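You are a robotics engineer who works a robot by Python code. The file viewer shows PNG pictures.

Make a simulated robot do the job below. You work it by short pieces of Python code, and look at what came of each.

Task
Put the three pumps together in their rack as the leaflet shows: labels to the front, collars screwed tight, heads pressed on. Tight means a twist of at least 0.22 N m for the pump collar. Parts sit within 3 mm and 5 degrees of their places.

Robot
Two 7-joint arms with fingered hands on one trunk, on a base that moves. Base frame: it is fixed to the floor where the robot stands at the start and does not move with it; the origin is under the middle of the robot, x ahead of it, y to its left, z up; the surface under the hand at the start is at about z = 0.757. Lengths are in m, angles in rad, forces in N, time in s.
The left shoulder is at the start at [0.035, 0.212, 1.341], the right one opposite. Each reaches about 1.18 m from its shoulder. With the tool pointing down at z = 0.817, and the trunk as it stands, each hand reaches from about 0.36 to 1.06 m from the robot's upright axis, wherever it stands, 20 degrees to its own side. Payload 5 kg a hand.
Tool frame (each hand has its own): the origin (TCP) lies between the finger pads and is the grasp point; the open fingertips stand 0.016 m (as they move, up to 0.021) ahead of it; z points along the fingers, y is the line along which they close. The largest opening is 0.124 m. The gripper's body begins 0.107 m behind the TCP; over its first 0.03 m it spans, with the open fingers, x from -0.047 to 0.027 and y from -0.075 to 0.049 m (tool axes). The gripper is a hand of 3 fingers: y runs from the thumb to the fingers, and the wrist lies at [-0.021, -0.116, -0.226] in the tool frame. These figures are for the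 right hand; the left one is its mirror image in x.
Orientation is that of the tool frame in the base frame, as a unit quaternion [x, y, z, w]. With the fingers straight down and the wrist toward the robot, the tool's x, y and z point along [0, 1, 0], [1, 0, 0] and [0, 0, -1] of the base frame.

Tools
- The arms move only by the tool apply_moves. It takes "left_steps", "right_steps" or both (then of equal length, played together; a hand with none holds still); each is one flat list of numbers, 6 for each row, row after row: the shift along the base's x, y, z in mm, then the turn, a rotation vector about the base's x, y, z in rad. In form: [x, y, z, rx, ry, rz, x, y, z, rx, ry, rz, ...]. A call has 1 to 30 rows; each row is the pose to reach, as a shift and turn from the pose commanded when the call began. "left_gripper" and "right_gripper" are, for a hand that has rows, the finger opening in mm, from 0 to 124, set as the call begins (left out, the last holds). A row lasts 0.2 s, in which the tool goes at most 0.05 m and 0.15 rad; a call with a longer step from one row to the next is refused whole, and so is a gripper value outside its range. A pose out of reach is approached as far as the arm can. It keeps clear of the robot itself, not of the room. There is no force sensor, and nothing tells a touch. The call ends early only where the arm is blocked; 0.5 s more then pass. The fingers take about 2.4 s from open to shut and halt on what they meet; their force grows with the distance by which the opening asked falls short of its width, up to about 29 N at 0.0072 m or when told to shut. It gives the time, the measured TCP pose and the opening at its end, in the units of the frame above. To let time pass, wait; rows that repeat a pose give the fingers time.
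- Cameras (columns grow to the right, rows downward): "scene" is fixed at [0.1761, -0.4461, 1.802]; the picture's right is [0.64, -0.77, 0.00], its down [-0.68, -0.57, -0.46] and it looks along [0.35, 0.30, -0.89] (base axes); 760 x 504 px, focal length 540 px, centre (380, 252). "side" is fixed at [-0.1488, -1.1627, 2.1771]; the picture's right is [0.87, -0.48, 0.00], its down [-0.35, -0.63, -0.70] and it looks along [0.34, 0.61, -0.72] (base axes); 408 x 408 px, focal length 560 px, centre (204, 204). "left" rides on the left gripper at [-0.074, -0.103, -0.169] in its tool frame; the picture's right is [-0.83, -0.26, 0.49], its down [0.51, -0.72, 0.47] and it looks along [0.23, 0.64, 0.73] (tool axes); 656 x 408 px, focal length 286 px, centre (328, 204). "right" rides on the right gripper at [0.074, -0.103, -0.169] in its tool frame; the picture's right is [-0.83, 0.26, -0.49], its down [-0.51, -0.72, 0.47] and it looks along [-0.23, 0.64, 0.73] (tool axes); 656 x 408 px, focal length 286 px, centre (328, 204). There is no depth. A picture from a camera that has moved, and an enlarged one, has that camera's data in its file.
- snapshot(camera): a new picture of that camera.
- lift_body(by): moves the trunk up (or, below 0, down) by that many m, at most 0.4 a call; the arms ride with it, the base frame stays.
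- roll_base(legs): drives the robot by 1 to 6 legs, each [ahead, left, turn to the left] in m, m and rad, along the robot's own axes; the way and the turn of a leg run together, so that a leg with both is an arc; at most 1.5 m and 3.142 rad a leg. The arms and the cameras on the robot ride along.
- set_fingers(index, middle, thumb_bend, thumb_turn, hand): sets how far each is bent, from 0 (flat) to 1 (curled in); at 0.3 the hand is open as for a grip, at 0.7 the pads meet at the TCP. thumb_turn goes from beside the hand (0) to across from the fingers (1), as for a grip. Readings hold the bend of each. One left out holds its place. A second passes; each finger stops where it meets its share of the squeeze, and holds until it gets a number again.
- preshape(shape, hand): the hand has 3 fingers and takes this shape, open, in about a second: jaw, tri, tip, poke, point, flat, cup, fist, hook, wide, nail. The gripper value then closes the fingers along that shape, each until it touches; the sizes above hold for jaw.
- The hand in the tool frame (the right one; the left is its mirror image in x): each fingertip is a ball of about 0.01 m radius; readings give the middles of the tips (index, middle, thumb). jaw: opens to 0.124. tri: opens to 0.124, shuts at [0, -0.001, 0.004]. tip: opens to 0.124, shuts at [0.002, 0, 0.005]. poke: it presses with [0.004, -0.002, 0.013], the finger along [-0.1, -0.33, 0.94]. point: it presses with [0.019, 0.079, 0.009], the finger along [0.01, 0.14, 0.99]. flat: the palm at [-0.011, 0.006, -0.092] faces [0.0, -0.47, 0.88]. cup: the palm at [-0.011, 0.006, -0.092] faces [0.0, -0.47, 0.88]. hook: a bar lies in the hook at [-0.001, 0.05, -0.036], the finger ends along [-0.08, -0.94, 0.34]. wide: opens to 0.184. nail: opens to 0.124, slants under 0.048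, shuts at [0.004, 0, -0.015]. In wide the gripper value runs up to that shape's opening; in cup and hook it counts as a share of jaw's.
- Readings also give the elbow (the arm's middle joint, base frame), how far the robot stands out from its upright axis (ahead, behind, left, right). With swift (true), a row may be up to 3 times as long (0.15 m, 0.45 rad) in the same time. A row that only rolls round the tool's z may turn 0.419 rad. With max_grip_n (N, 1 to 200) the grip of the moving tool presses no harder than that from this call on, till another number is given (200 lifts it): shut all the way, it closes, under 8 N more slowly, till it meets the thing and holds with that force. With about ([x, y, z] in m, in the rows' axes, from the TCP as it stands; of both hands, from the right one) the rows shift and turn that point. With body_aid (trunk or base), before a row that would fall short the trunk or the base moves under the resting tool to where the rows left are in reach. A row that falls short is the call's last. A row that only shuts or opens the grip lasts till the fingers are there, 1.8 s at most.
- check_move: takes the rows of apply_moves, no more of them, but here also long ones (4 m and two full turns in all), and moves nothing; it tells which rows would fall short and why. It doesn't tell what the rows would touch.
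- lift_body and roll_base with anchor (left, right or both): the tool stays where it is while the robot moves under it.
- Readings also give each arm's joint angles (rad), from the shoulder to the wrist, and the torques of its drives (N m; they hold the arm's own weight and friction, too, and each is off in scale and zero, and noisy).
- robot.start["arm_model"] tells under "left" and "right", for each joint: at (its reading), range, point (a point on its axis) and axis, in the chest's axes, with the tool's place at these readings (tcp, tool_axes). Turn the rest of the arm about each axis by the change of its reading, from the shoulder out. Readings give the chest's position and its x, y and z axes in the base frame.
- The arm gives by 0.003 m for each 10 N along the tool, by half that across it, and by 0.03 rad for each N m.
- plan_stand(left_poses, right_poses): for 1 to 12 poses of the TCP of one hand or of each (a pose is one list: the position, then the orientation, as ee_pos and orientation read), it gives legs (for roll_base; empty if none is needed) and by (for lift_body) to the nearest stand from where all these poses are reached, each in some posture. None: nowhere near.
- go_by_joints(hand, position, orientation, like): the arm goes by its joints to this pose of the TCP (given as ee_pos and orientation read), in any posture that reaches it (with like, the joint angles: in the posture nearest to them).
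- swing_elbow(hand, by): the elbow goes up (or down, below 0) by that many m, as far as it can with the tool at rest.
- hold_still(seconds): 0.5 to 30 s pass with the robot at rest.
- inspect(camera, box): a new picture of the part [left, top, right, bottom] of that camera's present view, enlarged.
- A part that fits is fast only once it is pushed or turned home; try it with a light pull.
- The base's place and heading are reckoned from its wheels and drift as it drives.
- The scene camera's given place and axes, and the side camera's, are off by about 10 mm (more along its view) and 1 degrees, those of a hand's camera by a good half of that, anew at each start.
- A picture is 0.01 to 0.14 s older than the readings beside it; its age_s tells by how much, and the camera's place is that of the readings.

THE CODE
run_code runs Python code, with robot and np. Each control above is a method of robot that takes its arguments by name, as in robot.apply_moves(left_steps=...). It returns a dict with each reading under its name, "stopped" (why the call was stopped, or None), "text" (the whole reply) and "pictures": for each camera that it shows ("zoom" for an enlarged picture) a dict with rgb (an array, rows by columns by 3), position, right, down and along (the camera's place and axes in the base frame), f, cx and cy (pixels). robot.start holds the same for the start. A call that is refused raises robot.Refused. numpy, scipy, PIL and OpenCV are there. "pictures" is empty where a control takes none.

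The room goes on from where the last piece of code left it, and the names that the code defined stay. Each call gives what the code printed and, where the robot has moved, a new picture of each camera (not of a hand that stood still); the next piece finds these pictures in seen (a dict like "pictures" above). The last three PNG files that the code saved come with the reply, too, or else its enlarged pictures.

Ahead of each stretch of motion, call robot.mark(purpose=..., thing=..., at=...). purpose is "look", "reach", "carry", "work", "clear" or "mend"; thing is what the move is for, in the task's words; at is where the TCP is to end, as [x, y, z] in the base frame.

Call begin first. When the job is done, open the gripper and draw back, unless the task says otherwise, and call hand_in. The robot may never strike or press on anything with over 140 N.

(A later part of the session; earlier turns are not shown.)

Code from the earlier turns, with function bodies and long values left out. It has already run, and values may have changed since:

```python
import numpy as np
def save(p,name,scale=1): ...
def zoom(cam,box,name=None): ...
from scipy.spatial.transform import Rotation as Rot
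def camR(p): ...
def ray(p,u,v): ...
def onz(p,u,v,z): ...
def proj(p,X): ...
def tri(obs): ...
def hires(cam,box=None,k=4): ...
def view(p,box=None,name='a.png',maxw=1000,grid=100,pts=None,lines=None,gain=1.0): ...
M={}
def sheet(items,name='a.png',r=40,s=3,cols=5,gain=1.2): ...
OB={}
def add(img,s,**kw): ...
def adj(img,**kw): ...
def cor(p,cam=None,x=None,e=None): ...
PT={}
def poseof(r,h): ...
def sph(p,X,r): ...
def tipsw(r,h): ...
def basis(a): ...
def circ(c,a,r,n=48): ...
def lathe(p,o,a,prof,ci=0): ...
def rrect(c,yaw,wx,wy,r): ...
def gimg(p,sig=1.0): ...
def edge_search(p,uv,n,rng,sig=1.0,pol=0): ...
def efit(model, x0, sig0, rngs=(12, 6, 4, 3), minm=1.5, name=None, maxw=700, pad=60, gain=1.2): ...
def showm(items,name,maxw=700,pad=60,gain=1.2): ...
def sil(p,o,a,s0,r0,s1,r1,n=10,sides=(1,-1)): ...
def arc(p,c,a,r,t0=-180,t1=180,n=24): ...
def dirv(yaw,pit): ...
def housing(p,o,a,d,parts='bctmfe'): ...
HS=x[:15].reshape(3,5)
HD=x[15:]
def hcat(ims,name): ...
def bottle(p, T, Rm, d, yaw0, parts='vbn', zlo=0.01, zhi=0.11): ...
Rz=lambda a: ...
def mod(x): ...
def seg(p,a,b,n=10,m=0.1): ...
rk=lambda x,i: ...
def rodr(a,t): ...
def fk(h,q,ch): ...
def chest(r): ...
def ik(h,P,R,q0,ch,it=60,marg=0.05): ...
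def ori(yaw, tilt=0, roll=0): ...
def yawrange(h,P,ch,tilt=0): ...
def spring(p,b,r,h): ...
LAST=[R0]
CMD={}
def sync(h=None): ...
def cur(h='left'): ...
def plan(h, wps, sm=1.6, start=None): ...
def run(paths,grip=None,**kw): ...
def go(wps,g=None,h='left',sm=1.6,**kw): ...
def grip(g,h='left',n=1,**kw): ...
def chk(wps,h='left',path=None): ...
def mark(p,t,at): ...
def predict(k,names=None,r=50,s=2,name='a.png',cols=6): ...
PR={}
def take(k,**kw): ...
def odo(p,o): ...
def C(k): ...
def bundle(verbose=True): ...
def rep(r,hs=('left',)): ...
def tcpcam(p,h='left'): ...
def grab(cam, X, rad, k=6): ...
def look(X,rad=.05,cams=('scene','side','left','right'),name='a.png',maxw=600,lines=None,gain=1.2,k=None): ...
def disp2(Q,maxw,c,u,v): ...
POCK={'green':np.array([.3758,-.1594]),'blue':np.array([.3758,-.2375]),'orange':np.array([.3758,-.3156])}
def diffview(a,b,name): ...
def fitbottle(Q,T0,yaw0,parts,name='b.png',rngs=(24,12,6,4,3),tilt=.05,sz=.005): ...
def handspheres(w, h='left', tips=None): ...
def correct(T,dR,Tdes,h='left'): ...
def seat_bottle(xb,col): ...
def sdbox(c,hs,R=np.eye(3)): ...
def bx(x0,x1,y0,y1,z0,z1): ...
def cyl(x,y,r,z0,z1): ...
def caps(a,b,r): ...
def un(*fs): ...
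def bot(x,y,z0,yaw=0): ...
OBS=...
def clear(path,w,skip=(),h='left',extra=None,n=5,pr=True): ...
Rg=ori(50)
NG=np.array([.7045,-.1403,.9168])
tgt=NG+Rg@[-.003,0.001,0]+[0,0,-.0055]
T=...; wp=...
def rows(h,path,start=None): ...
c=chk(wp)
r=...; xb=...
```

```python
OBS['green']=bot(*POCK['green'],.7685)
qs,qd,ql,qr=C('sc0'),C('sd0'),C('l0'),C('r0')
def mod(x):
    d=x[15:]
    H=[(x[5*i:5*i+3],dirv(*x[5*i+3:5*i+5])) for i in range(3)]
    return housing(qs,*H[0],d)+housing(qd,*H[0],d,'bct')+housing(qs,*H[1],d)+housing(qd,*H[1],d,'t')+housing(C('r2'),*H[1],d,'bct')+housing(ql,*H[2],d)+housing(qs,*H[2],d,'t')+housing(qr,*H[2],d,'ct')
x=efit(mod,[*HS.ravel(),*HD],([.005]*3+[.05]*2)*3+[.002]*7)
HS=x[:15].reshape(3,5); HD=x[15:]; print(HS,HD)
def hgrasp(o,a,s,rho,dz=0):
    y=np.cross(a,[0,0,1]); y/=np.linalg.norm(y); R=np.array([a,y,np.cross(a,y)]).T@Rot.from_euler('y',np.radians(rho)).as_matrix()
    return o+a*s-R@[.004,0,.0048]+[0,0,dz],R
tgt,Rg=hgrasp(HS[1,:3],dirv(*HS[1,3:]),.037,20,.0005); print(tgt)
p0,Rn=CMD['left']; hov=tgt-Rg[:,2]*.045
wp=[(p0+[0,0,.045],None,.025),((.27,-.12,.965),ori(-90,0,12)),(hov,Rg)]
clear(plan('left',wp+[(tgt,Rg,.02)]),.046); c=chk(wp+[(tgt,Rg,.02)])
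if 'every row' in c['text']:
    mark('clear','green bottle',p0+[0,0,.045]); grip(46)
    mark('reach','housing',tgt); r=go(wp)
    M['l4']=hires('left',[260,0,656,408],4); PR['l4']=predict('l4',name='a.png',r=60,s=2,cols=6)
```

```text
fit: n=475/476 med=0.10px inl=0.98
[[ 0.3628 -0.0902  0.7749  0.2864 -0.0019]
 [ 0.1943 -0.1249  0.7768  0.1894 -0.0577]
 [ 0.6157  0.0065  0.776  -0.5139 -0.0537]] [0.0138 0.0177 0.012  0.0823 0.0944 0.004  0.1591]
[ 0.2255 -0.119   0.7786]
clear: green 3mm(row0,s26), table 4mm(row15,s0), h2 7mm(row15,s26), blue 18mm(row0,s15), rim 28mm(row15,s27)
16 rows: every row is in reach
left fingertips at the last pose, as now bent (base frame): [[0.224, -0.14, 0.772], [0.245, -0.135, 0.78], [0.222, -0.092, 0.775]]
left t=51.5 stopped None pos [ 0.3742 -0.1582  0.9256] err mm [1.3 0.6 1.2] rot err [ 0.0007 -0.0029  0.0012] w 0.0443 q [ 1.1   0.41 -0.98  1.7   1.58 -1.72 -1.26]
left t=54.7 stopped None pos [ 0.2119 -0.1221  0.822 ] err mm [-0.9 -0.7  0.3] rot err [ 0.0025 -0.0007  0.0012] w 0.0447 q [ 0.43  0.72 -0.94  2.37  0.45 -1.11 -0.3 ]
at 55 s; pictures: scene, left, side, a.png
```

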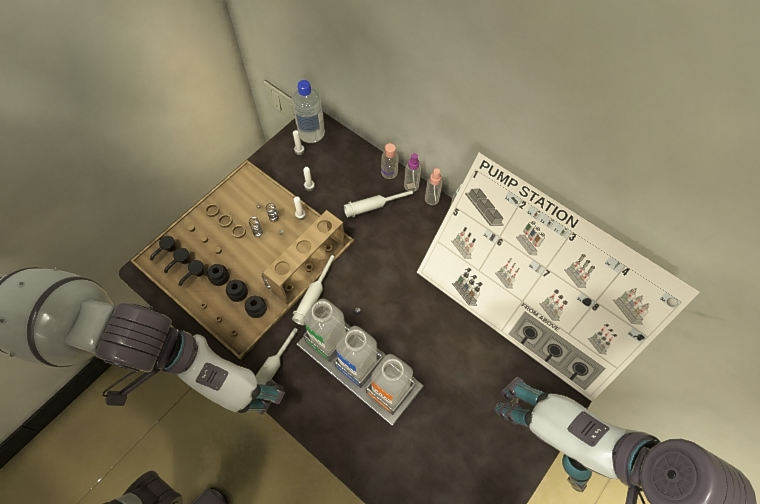

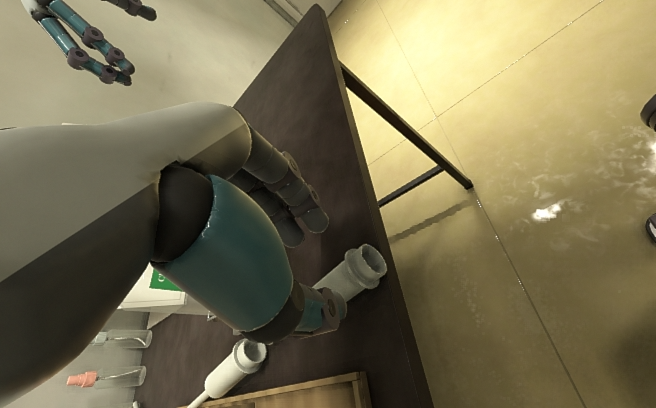

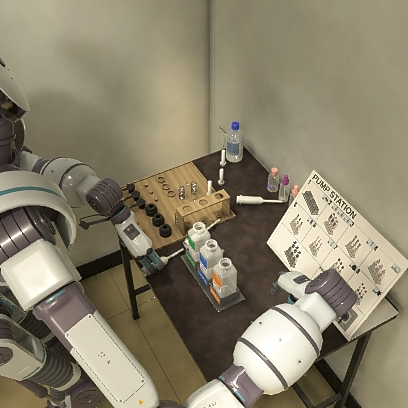

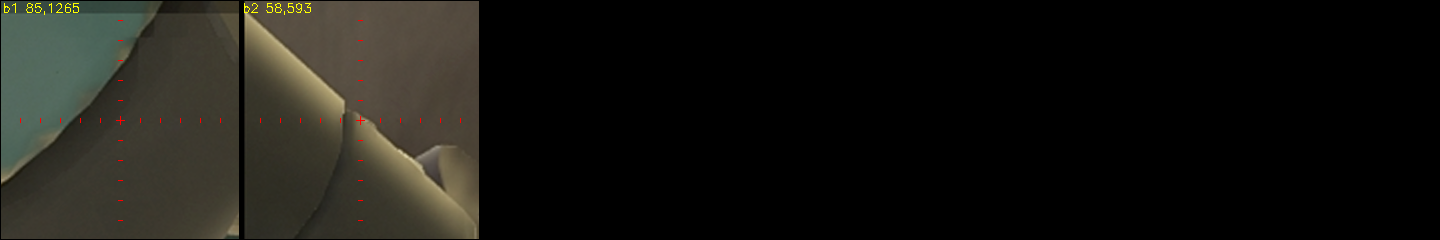

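```python
M['l4']=hires('left',[50,220,420,408],4); q=C('l4')
L=[proj(q,it[1]) for i in(0,1) for it in housing(q,HS[i,:3],dirv(*HS[i,3:]),HD)]+[proj(q,circ(HS[i,:3],dirv(*HS[i,3:]),HD[0])) for i in(0,1)]+[proj(q,circ(PT['salmon'],[0,0,1],.007))]
view(q,None,'a.png',1500,100,lines=L,gain=1.3)
Q=look([[.376,-.16,.93],[.376,-.316,.93]],.03,('scene','side','right'),name=None)
def mod(x): return [it for i in range(3) for q in Q.values() for it in arc(q,x[3*i:3*i+3],[0,0,1],.0177,100,260,14)]
x=efit(mod,[v for c in('green','blue','orange') for v in(*POCK[c],.928)],[.002]*9,rngs=(6,4,3),name='b.png',maxw=600,pad=50); NECK=dict(zip(('green','blue','orange'),x.reshape(3,3))); print(NECK)
```

```text
fit: n=122/126 med=0.43px inl=0.89
{'green': array([ 0.3755, -0.1601,  0.9283]), 'blue': array([ 0.3744, -0.2373,  0.9259]), 'orange': array([ 0.3749, -0.3167,  0.9257])}
at 55 s; pictures: a.png, b.png
```

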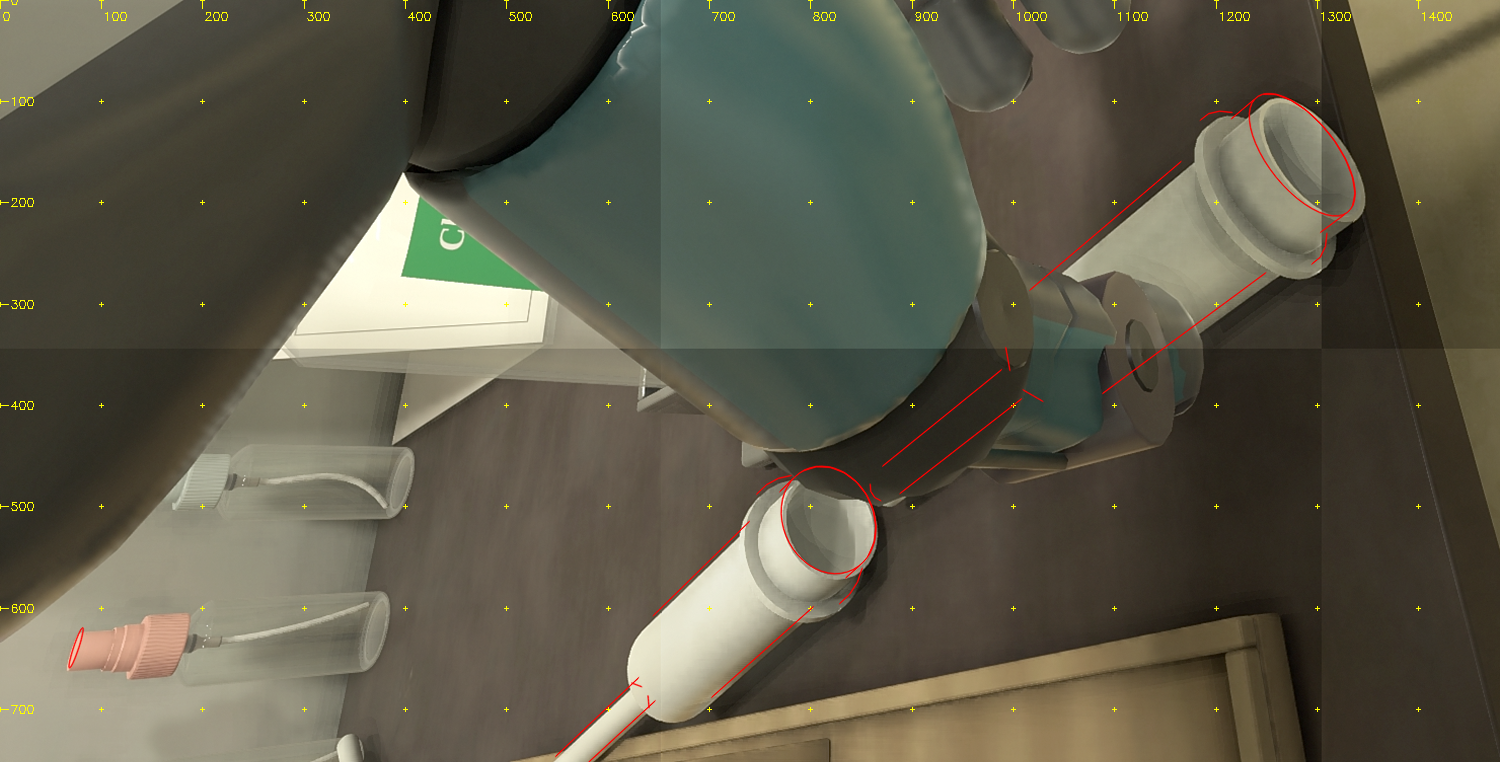

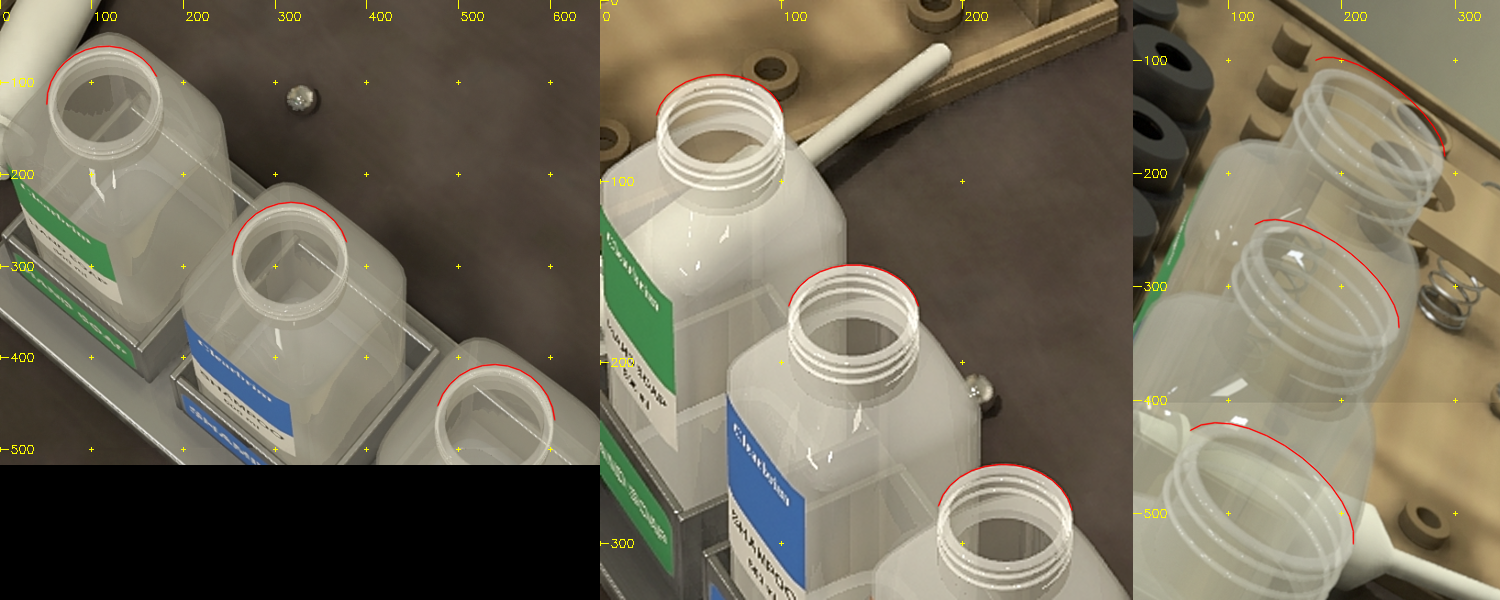

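```python
def obs_housing(k,i,parts,rngs=(12,6,3)):
    q=C(k); a=dirv(*HS[i,3:])
    def mod(x): return housing(q,x,a,HD,parts)
    x=efit(mod,HS[i,:3],[.001]*3,rngs=rngs); OB[(k,'hm%d'%i)]=proj(q,x); print(k,i,((x-HS[i,:3])*1000).round(1))
for k,i,pp in[('sc0',0,'bctmfe'),('sc0',1,'bctmfe'),('l4',1,'bmf')]: obs_housing(k,i,pp)
s=1500/1480
OB[('l4','hm1')]=np.array([1313,159.5])/s; OB[('l4','hm0')]=np.array([831,524])/s
OB[('sd0','hm0')]=proj(C('sd0'),HS[0,:3]); OB[('r2','hm1')]=proj(C('r2'),HS[1,:3])
OB[('l4','salmon')]=np.array([75.5,649])/s
sheet([(k[1],M['l4'],v) for k,v in OB.items() if k[0]=='l4']+[('lf1',M['l4'],proj(C('l4'),PT['lf1']))],'a.png',r=80,s=2,cols=4)
p=robot.inspect(camera='right',box=[0,0,656,408])['pictures']['zoom']; print(p['position'],M['r2']['position'],Rot.from_matrix(camR(p)@camR(M['r2']).T).as_rotvec())
print(tcpcam(M['l4'])[0],CMD['left'][0],r['left_ee_pos'])
```

```text
fit: n=90/90 med=0.14px inl=1.00
sc0 0 [ 0.   0.  -0.1]
 fit: n=90/90 med=0.05px inl=1.00
sc0 1 [ 0.   0.  -0.1]
 fit: n=43/52 med=0.20px inl=1.00
l4 1 [-1.9  1.8 -0. ]
[ 0.331  -0.6471  1.1295] [ 0.3313 -0.647   1.129 ] [ 0.0013 -0.0016  0.0007]
[ 0.2116 -0.1208  0.8227] [ 0.2128 -0.1214  0.8217] [0.2119, -0.1221, 0.822]
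at 55 s; pictures: a.png
```

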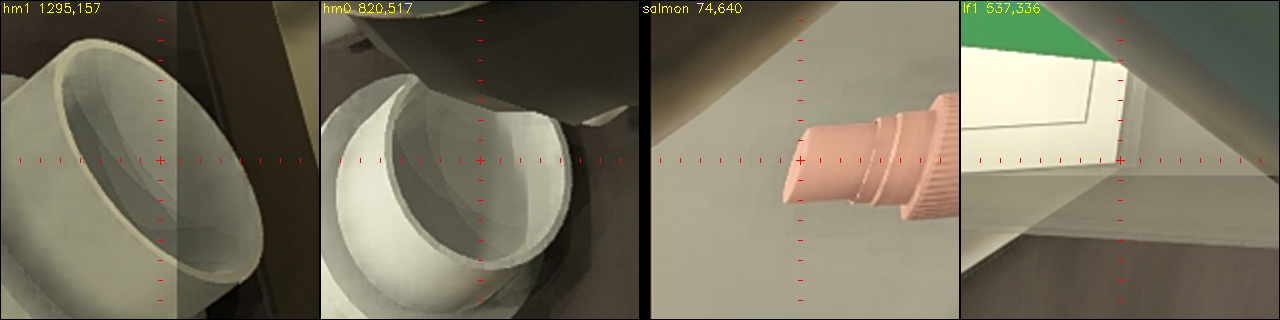

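```python
OB[('l4','hm1')]+=[-1,0.5]; OB[('l4','hm0')]+=[-0.5,0]; OB[('l4','salmon')]+=[-1,2.5]; OB[('l4','lf1')]=proj(C('l4'),PT['lf1'])+[-1.5,1.5]
ESIG=np.array([.0005]*3+[.0012]*3)
old={k:v.copy() for k,v in PT.items()}
bundle(['hm0','hm1','r1','r6','ball3','c3'])
print('shift',{k:((PT[k]-old[k])*1000).round(1) for k in('r1','r6','ball3','c3','p1')})
```

```text
scene [-0.0005 -0.0038  0.0082 -0.0105  0.0098  0.0035] sd [0.0019 0.0019 0.0022 0.0017 0.0018 0.0013]
side [ 0.0007 -0.0011 -0.0021  0.004  -0.0075  0.0075] sd [0.0029 0.0028 0.0031 0.0014 0.0016 0.0014]
left [ 0.0025  0.0023  0.004  -0.0016  0.0042 -0.0039] sd [0.001  0.0009 0.0013 0.0018 0.0014 0.0014]
right [-0.0044 -0.0001  0.005  -0.0035  0.0065  0.0005] sd [0.001  0.0011 0.0015 0.0017 0.0015 0.0015]
odo [ 0.0008  0.0016 -0.0018] {'l0': [0.0, 0.0, 0.2, 0.0, -0.1, 0.3], 'l1': [0.0, -0.1, -0.0, 0.1, 0.2, 0.0], 'l2': [0.0, 0.2, -0.5, -0.1, -0.3, -0.4], 'l4': [-0.1, -0.0, 0.2, -0.1, 0.3, 0.0], 'r0': [0.0, 0.0, -0.1, -0.2, -0.0, -0.3], 'r1': [0.0, 0.0, 0.2, -0.2, 0.5, -0.1], 'r2': [-0.1, -0.0, -0.1, 0.4, -0.3, 0.4]}
ball3 [ 0.4589 -0.1623  0.763 ] sd [0.6 0.6 1.3] sc0:0.3 sd0:0.2 r1:0.1 l2:0.3 r2:0.4
c3 [ 0.331  -0.0022  0.7969] sd [0.6 0.7 1.5] sd0:0.1 sc0:0.1 r2:0.2
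hm0 [ 0.363  -0.0897  0.7745] sd [0.6 0.6 1.4] sc0:0.1 l4:0.1 sd0:0.1
hm1 [ 0.1941 -0.1238  0.7758] sd [0.7 0.6 1.4] sc0:0.2 l4:0.2 r2:0.2
r1 [ 0.4087 -0.1264  0.8069] sd [0.6 0.6 1.4] sd0:0.4 sc0:0.2 l2:0.1 r2:0.1
r6 [ 0.343  -0.3472  0.8068] sd [0.6 0.7 1.4] sc0:0.4 l2:0.4 r2:0.4 sd2:0.4
big {('l2', 'r8'): array([0.2, 0.7]), ('r2', 'st3'): array([ 0.4, -0.8])}
shift {'r1': array([ 0.2,  0.3, -0.4]), 'r6': array([-0.3,  0.2, -0.4]), 'ball3': array([ 0.1,  0.2, -0.4]), 'c3': array([ 0.3,  0.8, -0.6]), 'p1': array([ 0.9,  0.1, -0.5])}
at 55 s; pictures: none, as the robot has not moved
```

```python
tgt,Rg=hgrasp(PT['hm1'],dirv(.186,-.054),.037,20,.0003)
r=go([(tgt,Rg,.015)])
r=grip(0,max_grip_n=14); print(r['left_fingertips'])
Q=look([tgt,tgt+[.04,0,0]],.06,('scene','side','right','left'),maxw=500,lines=lambda q:[sph(q,X,.01) for X in tipsw(r,'left')])
```

```text
left t=56.2 stopped None pos [ 0.2262 -0.1175  0.7781] err mm [0.9 0.4 0.6] rot err [0.0023 0.001  0.0026] w 0.0447 q [ 0.42  0.72 -0.95  2.27  0.45 -1.01 -0.34]
left t=57.5 stopped None pos [ 0.2254 -0.1172  0.7779] err mm [0.1 0.7 0.4] rot err [0.0003 0.0008 0.0023] w 0.0224 q [ 0.42  0.72 -0.95  2.27  0.44 -1.02 -0.34]
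[[-0.0085, 0.0193, 0.0048], [0.0163, 0.0183, 0.0051], [0.0007, -0.027, 0.0041]]
at 57 s; pictures: scene, left, side, a.png
```

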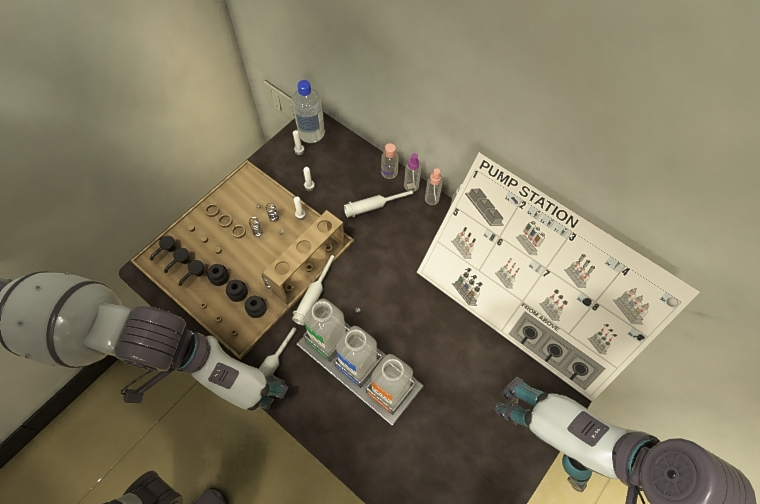

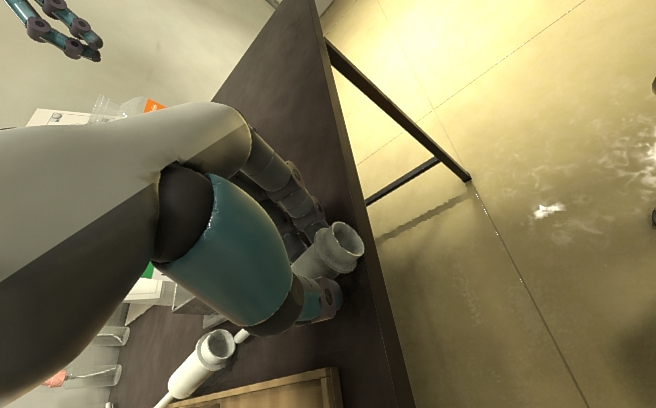

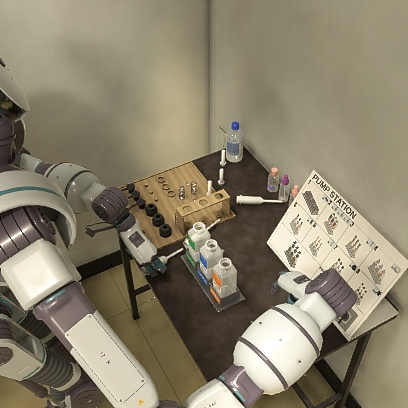

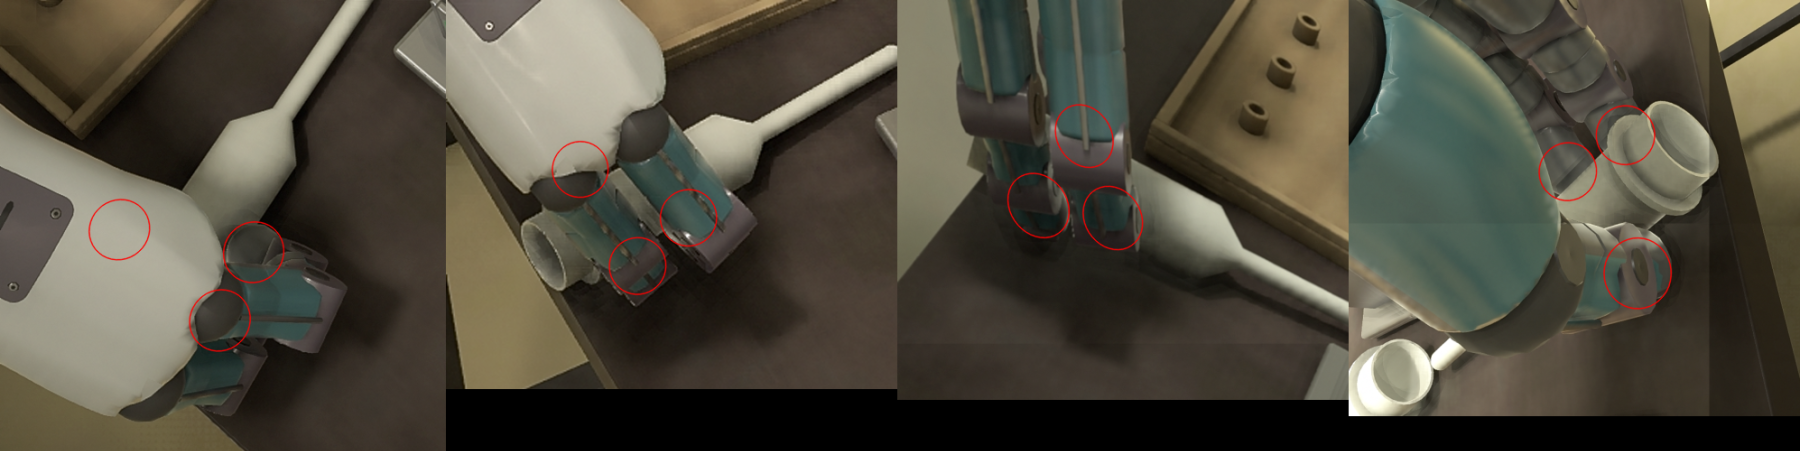

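```python
def fithousing(Q,o0,a0,parts,name='b.png',rngs=(20,10,5,3),sp=.004,sa=.05):
    a0,u,v=basis(a0)
    def A(x): a=a0+x[3]*u+x[4]*v; return a/np.linalg.norm(a)
    def mod(x):
        it=[]
        for c,pp in parts.items():
            if c in Q:
                it+=housing(Q[c],x[:3],A(x),HD,pp)
                if 'M' in pp: it+=arc(Q[c],x[:3],A(x),HD[0],-100,100,14)
                if 'L' in pp: it+=sil(Q[c],x[:3],A(x),.06,HD[0],HD[3],HD[0],6)
        return it
    x=efit(mod,[*o0,0,0],[sp]*3+[sa]*2,rngs=rngs,name=name,maxw=600,pad=30); print('housing mouth',x[:3],'axis',A(x),'tip',x[:3]+A(x)*HD[6]); return x[:3],A(x)
o,a=fithousing(Q,PT['hm1']+[0,.003,0],dirv(.186,-.054),dict(scene='Lct',side='ct',right='Lct',left='M'))
P,R=CMD['left']; ot=R.T@(o-P); at=R.T@a; print(ot,at)
def hspheres(ot,at): return np.array([[*(ot+at*s),.016 if s<.085 else .005] for s in np.arange(0.01,.16,.01)])
def align(a,b):
    a=np.array(a)/np.linalg.norm(a); v=np.cross(a,b); s=np.linalg.norm(v)
    return np.eye(3) if s<1e-9 else Rot.from_rotvec(v/s*np.arctan2(s,a@b)).as_matrix()
NECK={'green':np.array([.3757,-.1590,.9254]),'blue':np.array([.3745,-.2371,.9254]),'orange':np.array([.3748,-.3165,.9254])}
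DN=np.array([0,0,-1.])
def inspose(col,yaw2,ztip,rho=20):
    R=ori(yaw2,0,rho-90); R=align(R@at,DN)@R
    return NECK[col]+[0,0,ztip+HD[6]]-R@ot,R
for y2 in(0,20,40):
    Ph,Rh=inspose('orange',y2,.012); Pl,Rl=inspose('orange',y2,-.095)
    wp=[(P+[0,0,.04],None,.02),((.25,-.13,.96),ori(-50,0,-15)),(Ph+[-.03,.04,.015],ori(y2-8,0,-62)),(Ph,Rh)]
    print(y2,Ph,Pl); clear(plan('left',wp),.025,skip=('h2','table'),extra=hspheres(ot,at)); clear([(Pl,Rl)],.04); chk(wp+[(Pl,Rl)])
```

```text
fit: n=128/140 med=0.43px inl=0.88
housing mouth [ 0.1938 -0.1217  0.7767] axis [ 0.9799  0.1899 -0.0614] tip [ 0.3497 -0.0915  0.7669]
[-0.0305 -0.0021 -0.0084] [ 0.9371 -0.0054  0.349 ]
0 [ 0.377  -0.3137  1.065 ] [ 0.377  -0.3137  0.958 ]
clear: h1 12mm(row0,s73), orange 13mm(row18,s73), rack 15mm(row0,s71), green 15mm(row11,s73), blue 23mm(row15,s73)
clear: orange 9mm(row0,s13), blue 37mm(row0,s51), green 38mm(row0,s52), rack 124mm(row0,s13), stand 132mm(row0,s55)
22 rows: every row is in reach
left fingertips at the last pose, as now bent (base frame): [[0.397, -0.322, 0.965], [0.396, -0.313, 0.942], [0.352, -0.317, 0.957]]
20 [ 0.376  -0.3131  1.065 ] [ 0.376  -0.3131  0.958 ]
clear: h1 12mm(row0,s73), orange 13mm(row20,s73), rack 15mm(row0,s71), green 20mm(row12,s73), blue 27mm(row16,s73)
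clear: orange 9mm(row0,s13), blue 26mm(row0,s22), green 38mm(row0,s51), rack 124mm(row0,s13), h2 166mm(row0,s56)
24 rows: every row is in reach
left fingertips at the last pose, as now bent (base frame): [[0.397, -0.314, 0.965], [0.393, -0.306, 0.942], [0.354, -0.325, 0.957]]
40 [ 0.3747 -0.3129  1.065 ] [ 0.3747 -0.3129  0.958 ]
clear: h1 12mm(row0,s73), orange 13mm(row22,s73), rack 15mm(row0,s71), green 26mm(row12,s73), blue 31mm(row18,s73)
clear: orange 9mm(row0,s13), blue 14mm(row0,s19), green 49mm(row0,s23), rack 124mm(row0,s13), table 174mm(row0,s13)
26 rows: every row is in reach
left fingertips at the last pose, as now bent (base frame): [[0.395, -0.307, 0.965], [0.389, -0.301, 0.942], [0.358, -0.332, 0.957]]
at 57 s; pictures: scene, side, b.png
```

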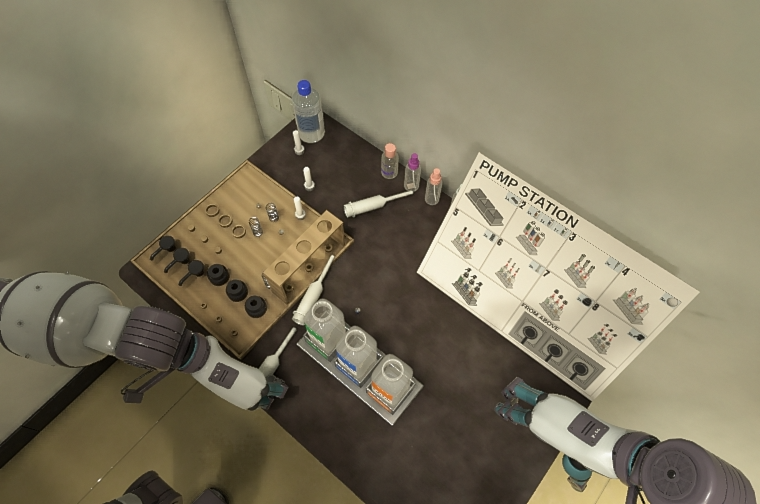

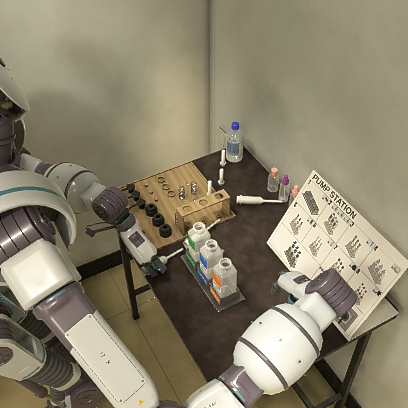

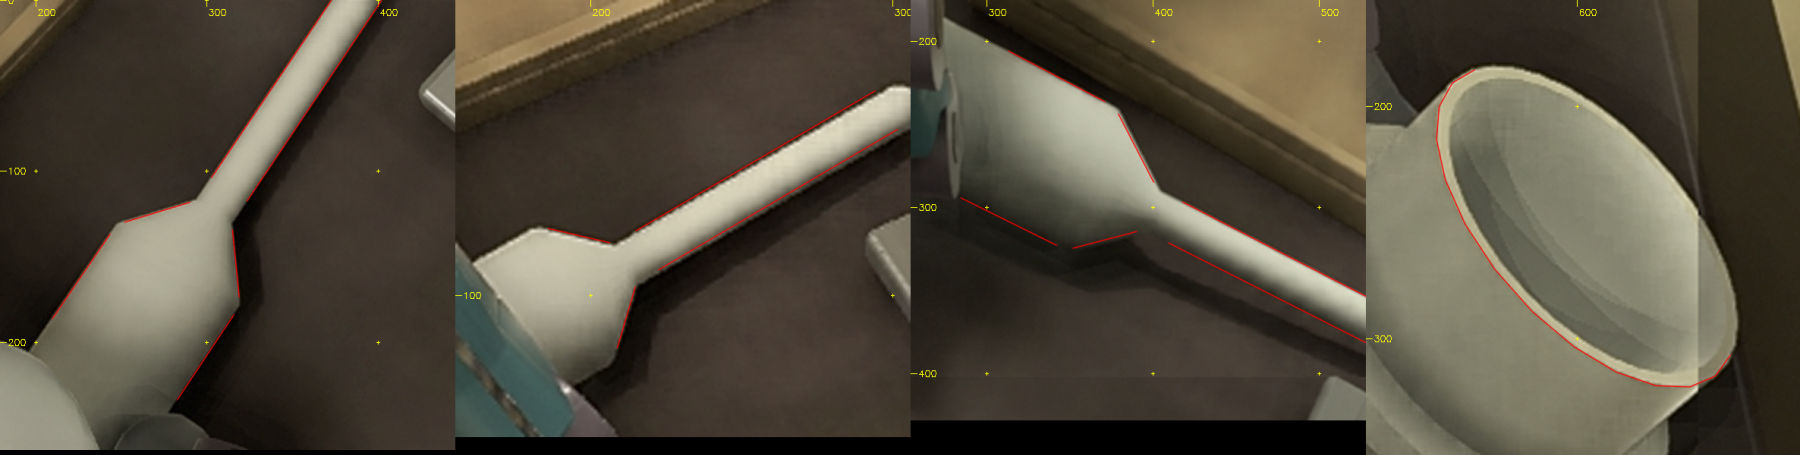

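```python
y2=5; Ph,Rh=inspose('orange',y2,.012); Pl,Rl=inspose('orange',y2,-.095)
wp=[(P+[0,0,.04],None,.02),((.24,-.125,.97),ori(-50,0,-15)),(Ph+[-.03,.04,.02],ori(y2-8,0,-62)),(Ph,Rh)]
clear(plan('left',wp),.025,skip=('h2','table'),extra=hspheres(ot,at))
mark('carry','housing',Pl); r=go(wp); print(r['left_fingertips'])
del OBS['h2']
P,R=CMD['left']
Q=look([P+R@ot,P+R@(ot+at*.16)],.03,name=None)
hcat([view(q,None,None,600,0,lines=[proj(q,it[1]) for it in housing(q,P+R@ot,R@at,HD)]) for q in Q.values()],'a.png')
```

```text
clear: h1 12mm(row0,s73), orange 13mm(row19,s73), rack 15mm(row0,s71), green 26mm(row13,s73), blue 29mm(row15,s73)
left t=62.0 stopped None pos [ 0.3771 -0.3124  1.0663] err mm [0.3 1.1 1.3] rot err [ 0.0016 -0.0012 -0.0051] w 0.019 q [ 0.43  0.2  -0.63  2.24  0.32 -0.94  1.35]
[[-0.008, 0.0173, 0.0054], [0.015, 0.0185, 0.0038], [-0.0002, -0.0243, 0.0036]]
at 62 s; pictures: scene, left, side, a.png
```

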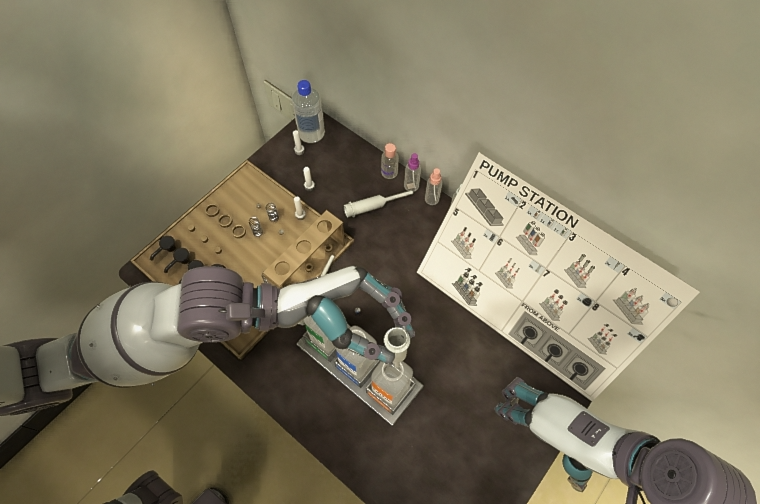

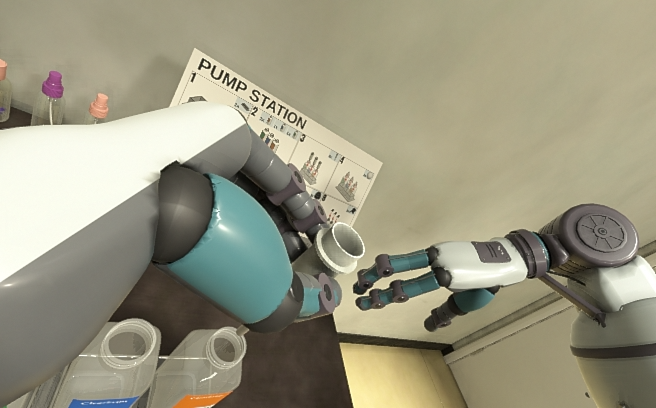

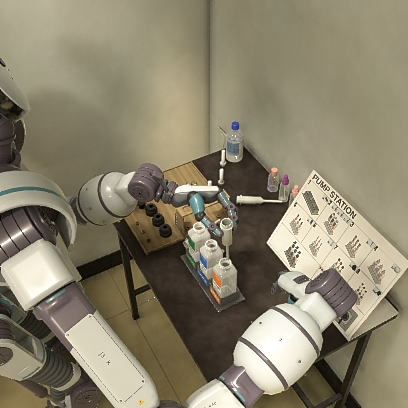

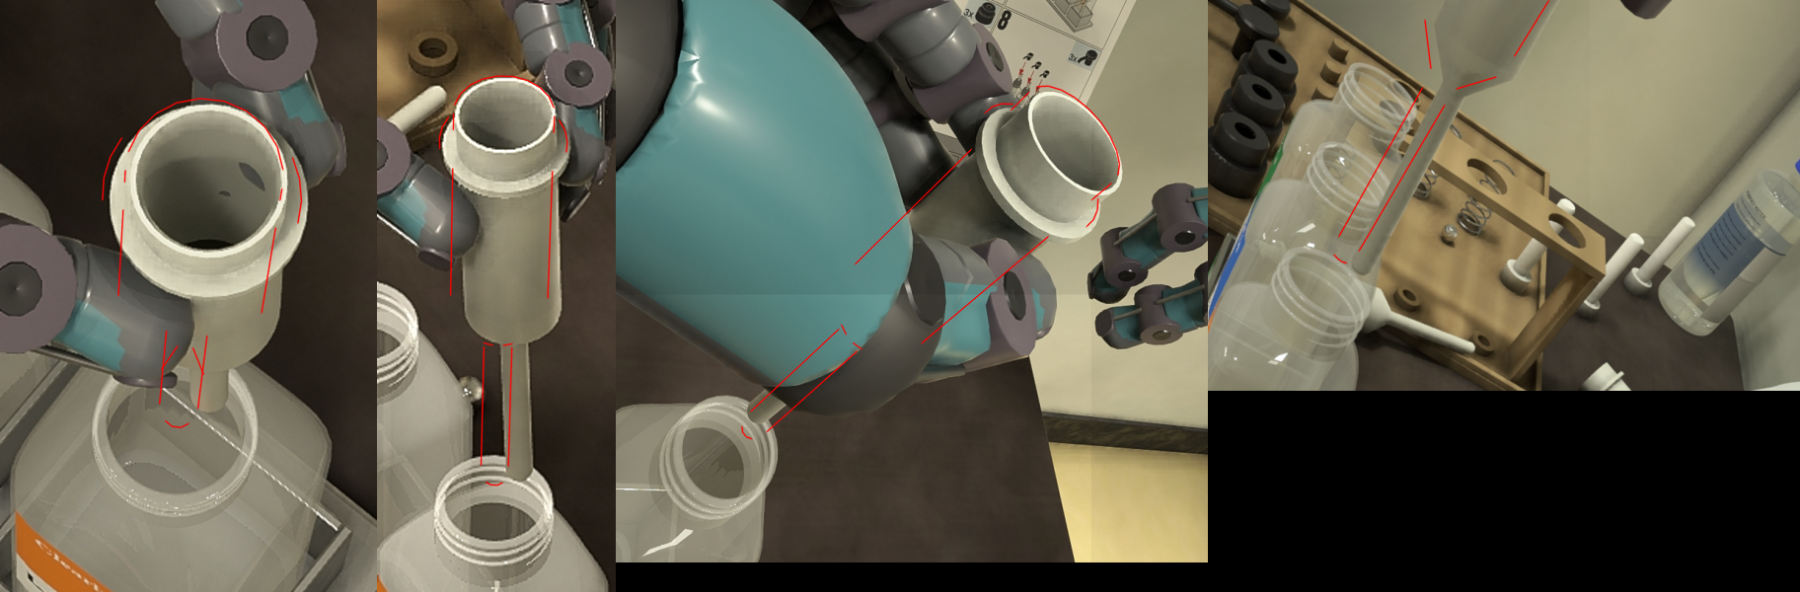

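```python
def picker(Q,maxw):
    ws=[round(q['rgb'].shape[1]*maxw/max(q['rgb'].shape[:2])) for q in Q.values()]; f=max(1,sum(ws)/1800)
    return lambda c,u,v: disp2(Q,maxw,c,u*f,v*f)
pk=picker(Q,600)
tip,e=tri([pk('scene',208,400),pk('side',519,472),pk('right',1362,268)]); mo,e2=tri([pk('scene',207,176),pk('side',506,115),pk('left',1075,145)]); print(tip,e,mo,e2)
o,a=fithousing(Q,mo,(tip-mo),dict(scene='mMf',side='mMLt',right='Lcte',left='mM'),rngs=(8,5,3))
```

```text
[ 0.3813 -0.3199  0.9393] [np.float64(0.0008056685803440165), np.float64(0.00010028190784827816), np.float64(0.0008136000826123763)] [ 0.3744 -0.3173  1.0955] [np.float64(0.0006765701978025411), np.float64(0.0008040027839689508), np.float64(0.0014577195477850418)]
 fit: n=165/184 med=0.51px inl=0.81
housing mouth [ 0.3746 -0.3176  1.0959] axis [ 0.0435 -0.0116 -0.999 ] tip [ 0.3816 -0.3194  0.937 ]
at 62 s; pictures: b.png
```

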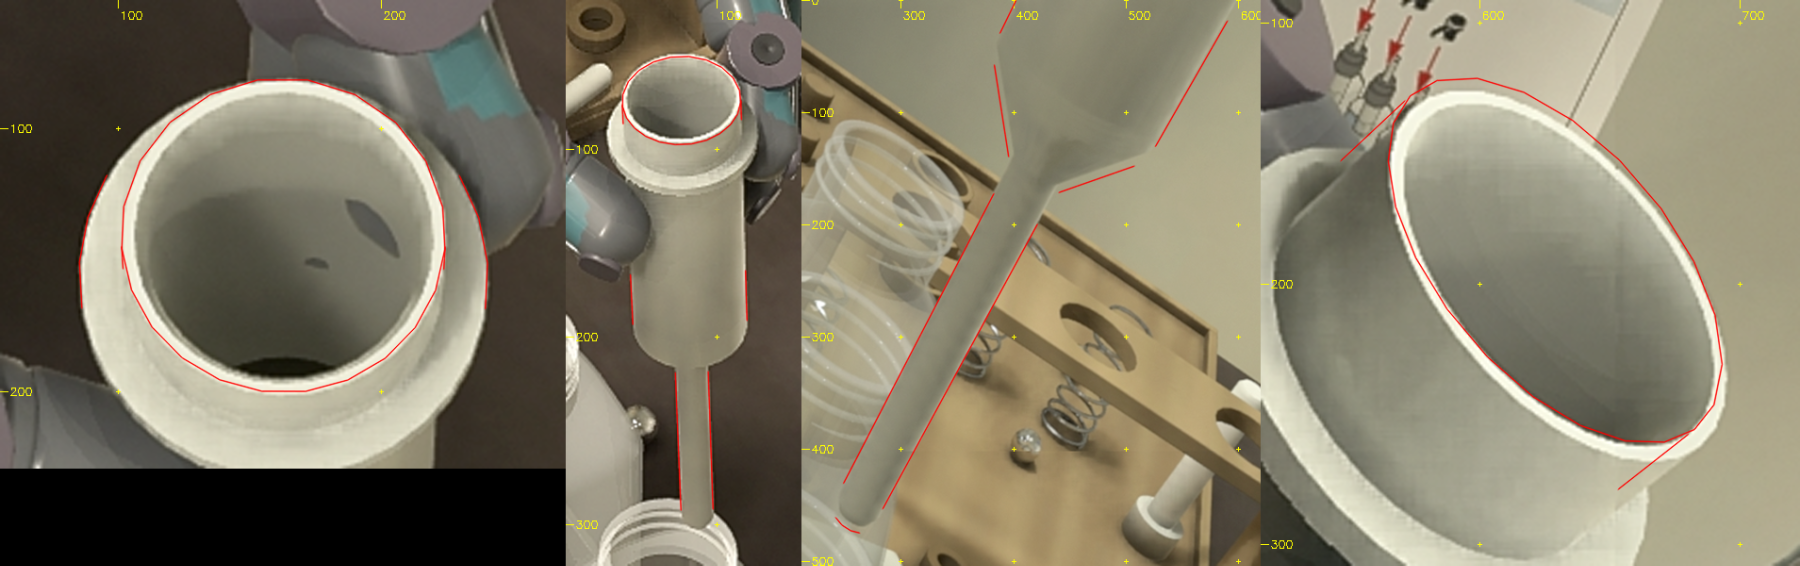

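```python
M['l5']=hires('left',[0,30,400,408],4); M['sc5']=hires('scene',[300,310,426,394],6); M['sd5']=hires('side',[180,212,248,280],6)
def obs_circle(k,name,c,a,r,t=(-180,180),rngs=(10,5,3),show=None):
    q=C(k)
    def mod(x): return arc(q,x,a,r,*t,n=40)
    x=efit(mod,c,[.001]*3,rngs=rngs); OB[(k,name)]=proj(q,x); print(k,name,((x-c)*1000).round(1)); return mod(x)
its=[]
for k in('l5','sc5','sd5'): its+=obs_circle(k,'mo5',o,a,HD[0],(70,290))
for n in('orange','blue'):
    for k in('l5','sd5')+(('sc5',) if n=='orange' else ()): its+=obs_circle(k,'N'+n,NECK[n],[0,0,1],.0177,(95,265),rngs=(7,4,3))
showm(its,'a.png',600,40)
PR['l5']=predict('l5',['lf2','purple','salmon','violet','lf1','ball3'],name='b.png')
```

```text
fit: n=40/40 med=0.44px inl=0.95
l5 mo5 [ 3.1 -3.8 -3.2]
 fit: n=40/40 med=0.27px inl=0.90
sc5 mo5 [ 0.  -0.1 -0.2]
 fit: n=40/40 med=0.06px inl=0.93
sd5 mo5 [0.2 0.4 0.4]
 fit: n=34/40 med=0.09px inl=1.00
l5 Norange [ 0.   0.2 -4.5]
 fit: n=37/40 med=0.26px inl=0.97
sd5 Norange [ 0.2 -0.1 -0.1]
 fit: n=24/40 med=0.59px inl=0.96
sc5 Norange [-0.4 -0.1 -0.3]
 fit: n=36/40 med=1.03px inl=0.72
l5 Nblue [-15.2   5.2  27.6]
 fit: n=40/40 med=0.15px inl=1.00
sd5 Nblue [-0.   0.2  0. ]
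at 62 s; pictures: a.png, b.png
```

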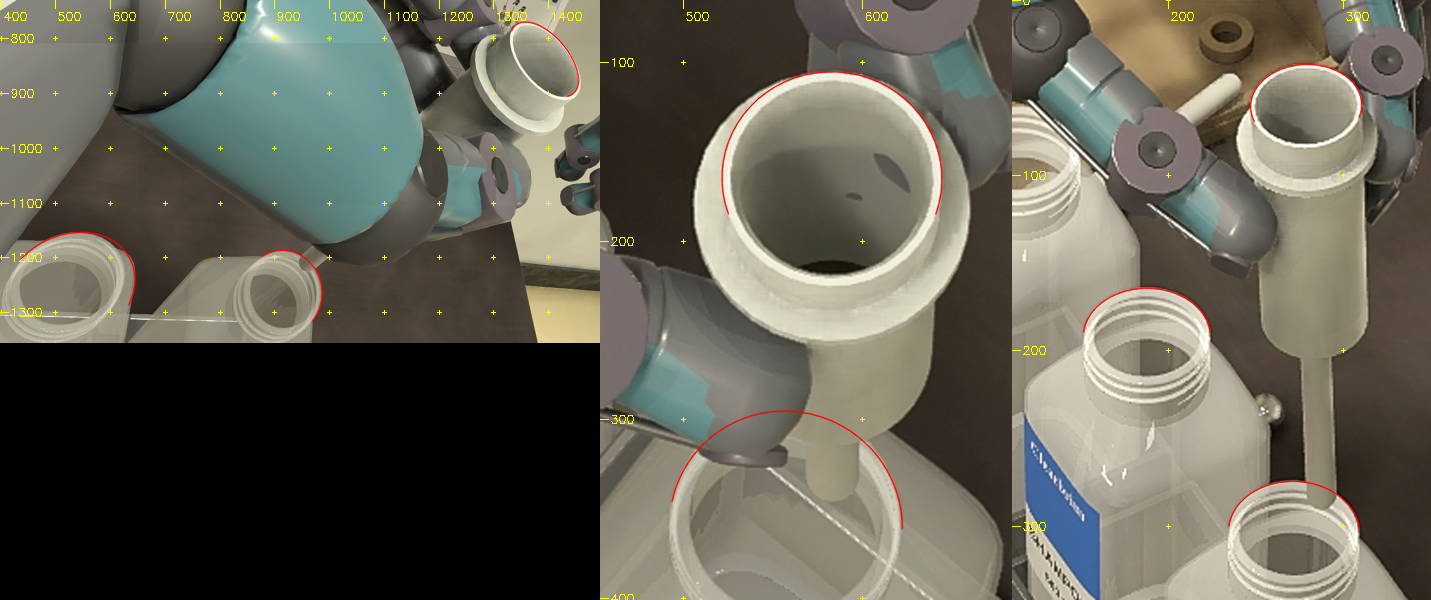

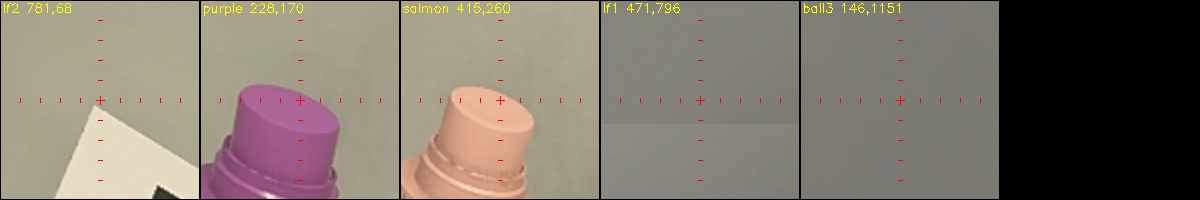

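```python
def obs_circle(k,name,c,a,r,t=(-180,180),rngs=(10,5,3),d0=(0,0)):
    q=C(k); _,u,v=basis(c-q['position']); o_,dd=ray(q,*(proj(q,c)+d0)); c=o_+dd*np.linalg.norm(c-o_)
    def mod(x): return arc(q,c+x[0]*u+x[1]*v,a,r,*t,n=40)
    x=efit(mod,[0,0],[.002]*2,rngs=rngs); OB[(k,name)]=proj(q,c+x[0]*u+x[1]*v); print(k,name,(x*1000).round(1)); return mod(x)
its=obs_circle('l5','mo5',o,a,HD[0]-.0006,rngs=(3,2),d0=(0,5))
its+=obs_circle('l5','Norange',NECK['orange'],[0,0,1],.0177,(95,265),rngs=(5,3),d0=(-2,3))
del OB[('l5','Nblue')],OB[('sd5','Nblue')]
take('l5',lf2=(-3,2.5),purple=(-5.5,4),salmon=(-4,5))
q=C('l5'); cm=OB[('l5','mo5')]; cn=OB[('l5','Norange')]
hcat([view(q,[*(cm-100),*(cm+100)],None,700,20,pts=[cm],lines=[proj(q,its[0][1])]),view(q,[*(cn-120),*(cn+120)],None,700,20,pts=[cn],lines=[proj(q,its[1][1])])],'a.png')
```

```text
fit: n=40/40 med=0.76px inl=0.90
l5 mo5 [-0.4 -0.2]
 fit: n=34/40 med=0.27px inl=1.00
l5 Norange [-0.3  2. ]
at 62 s; pictures: a.png
```

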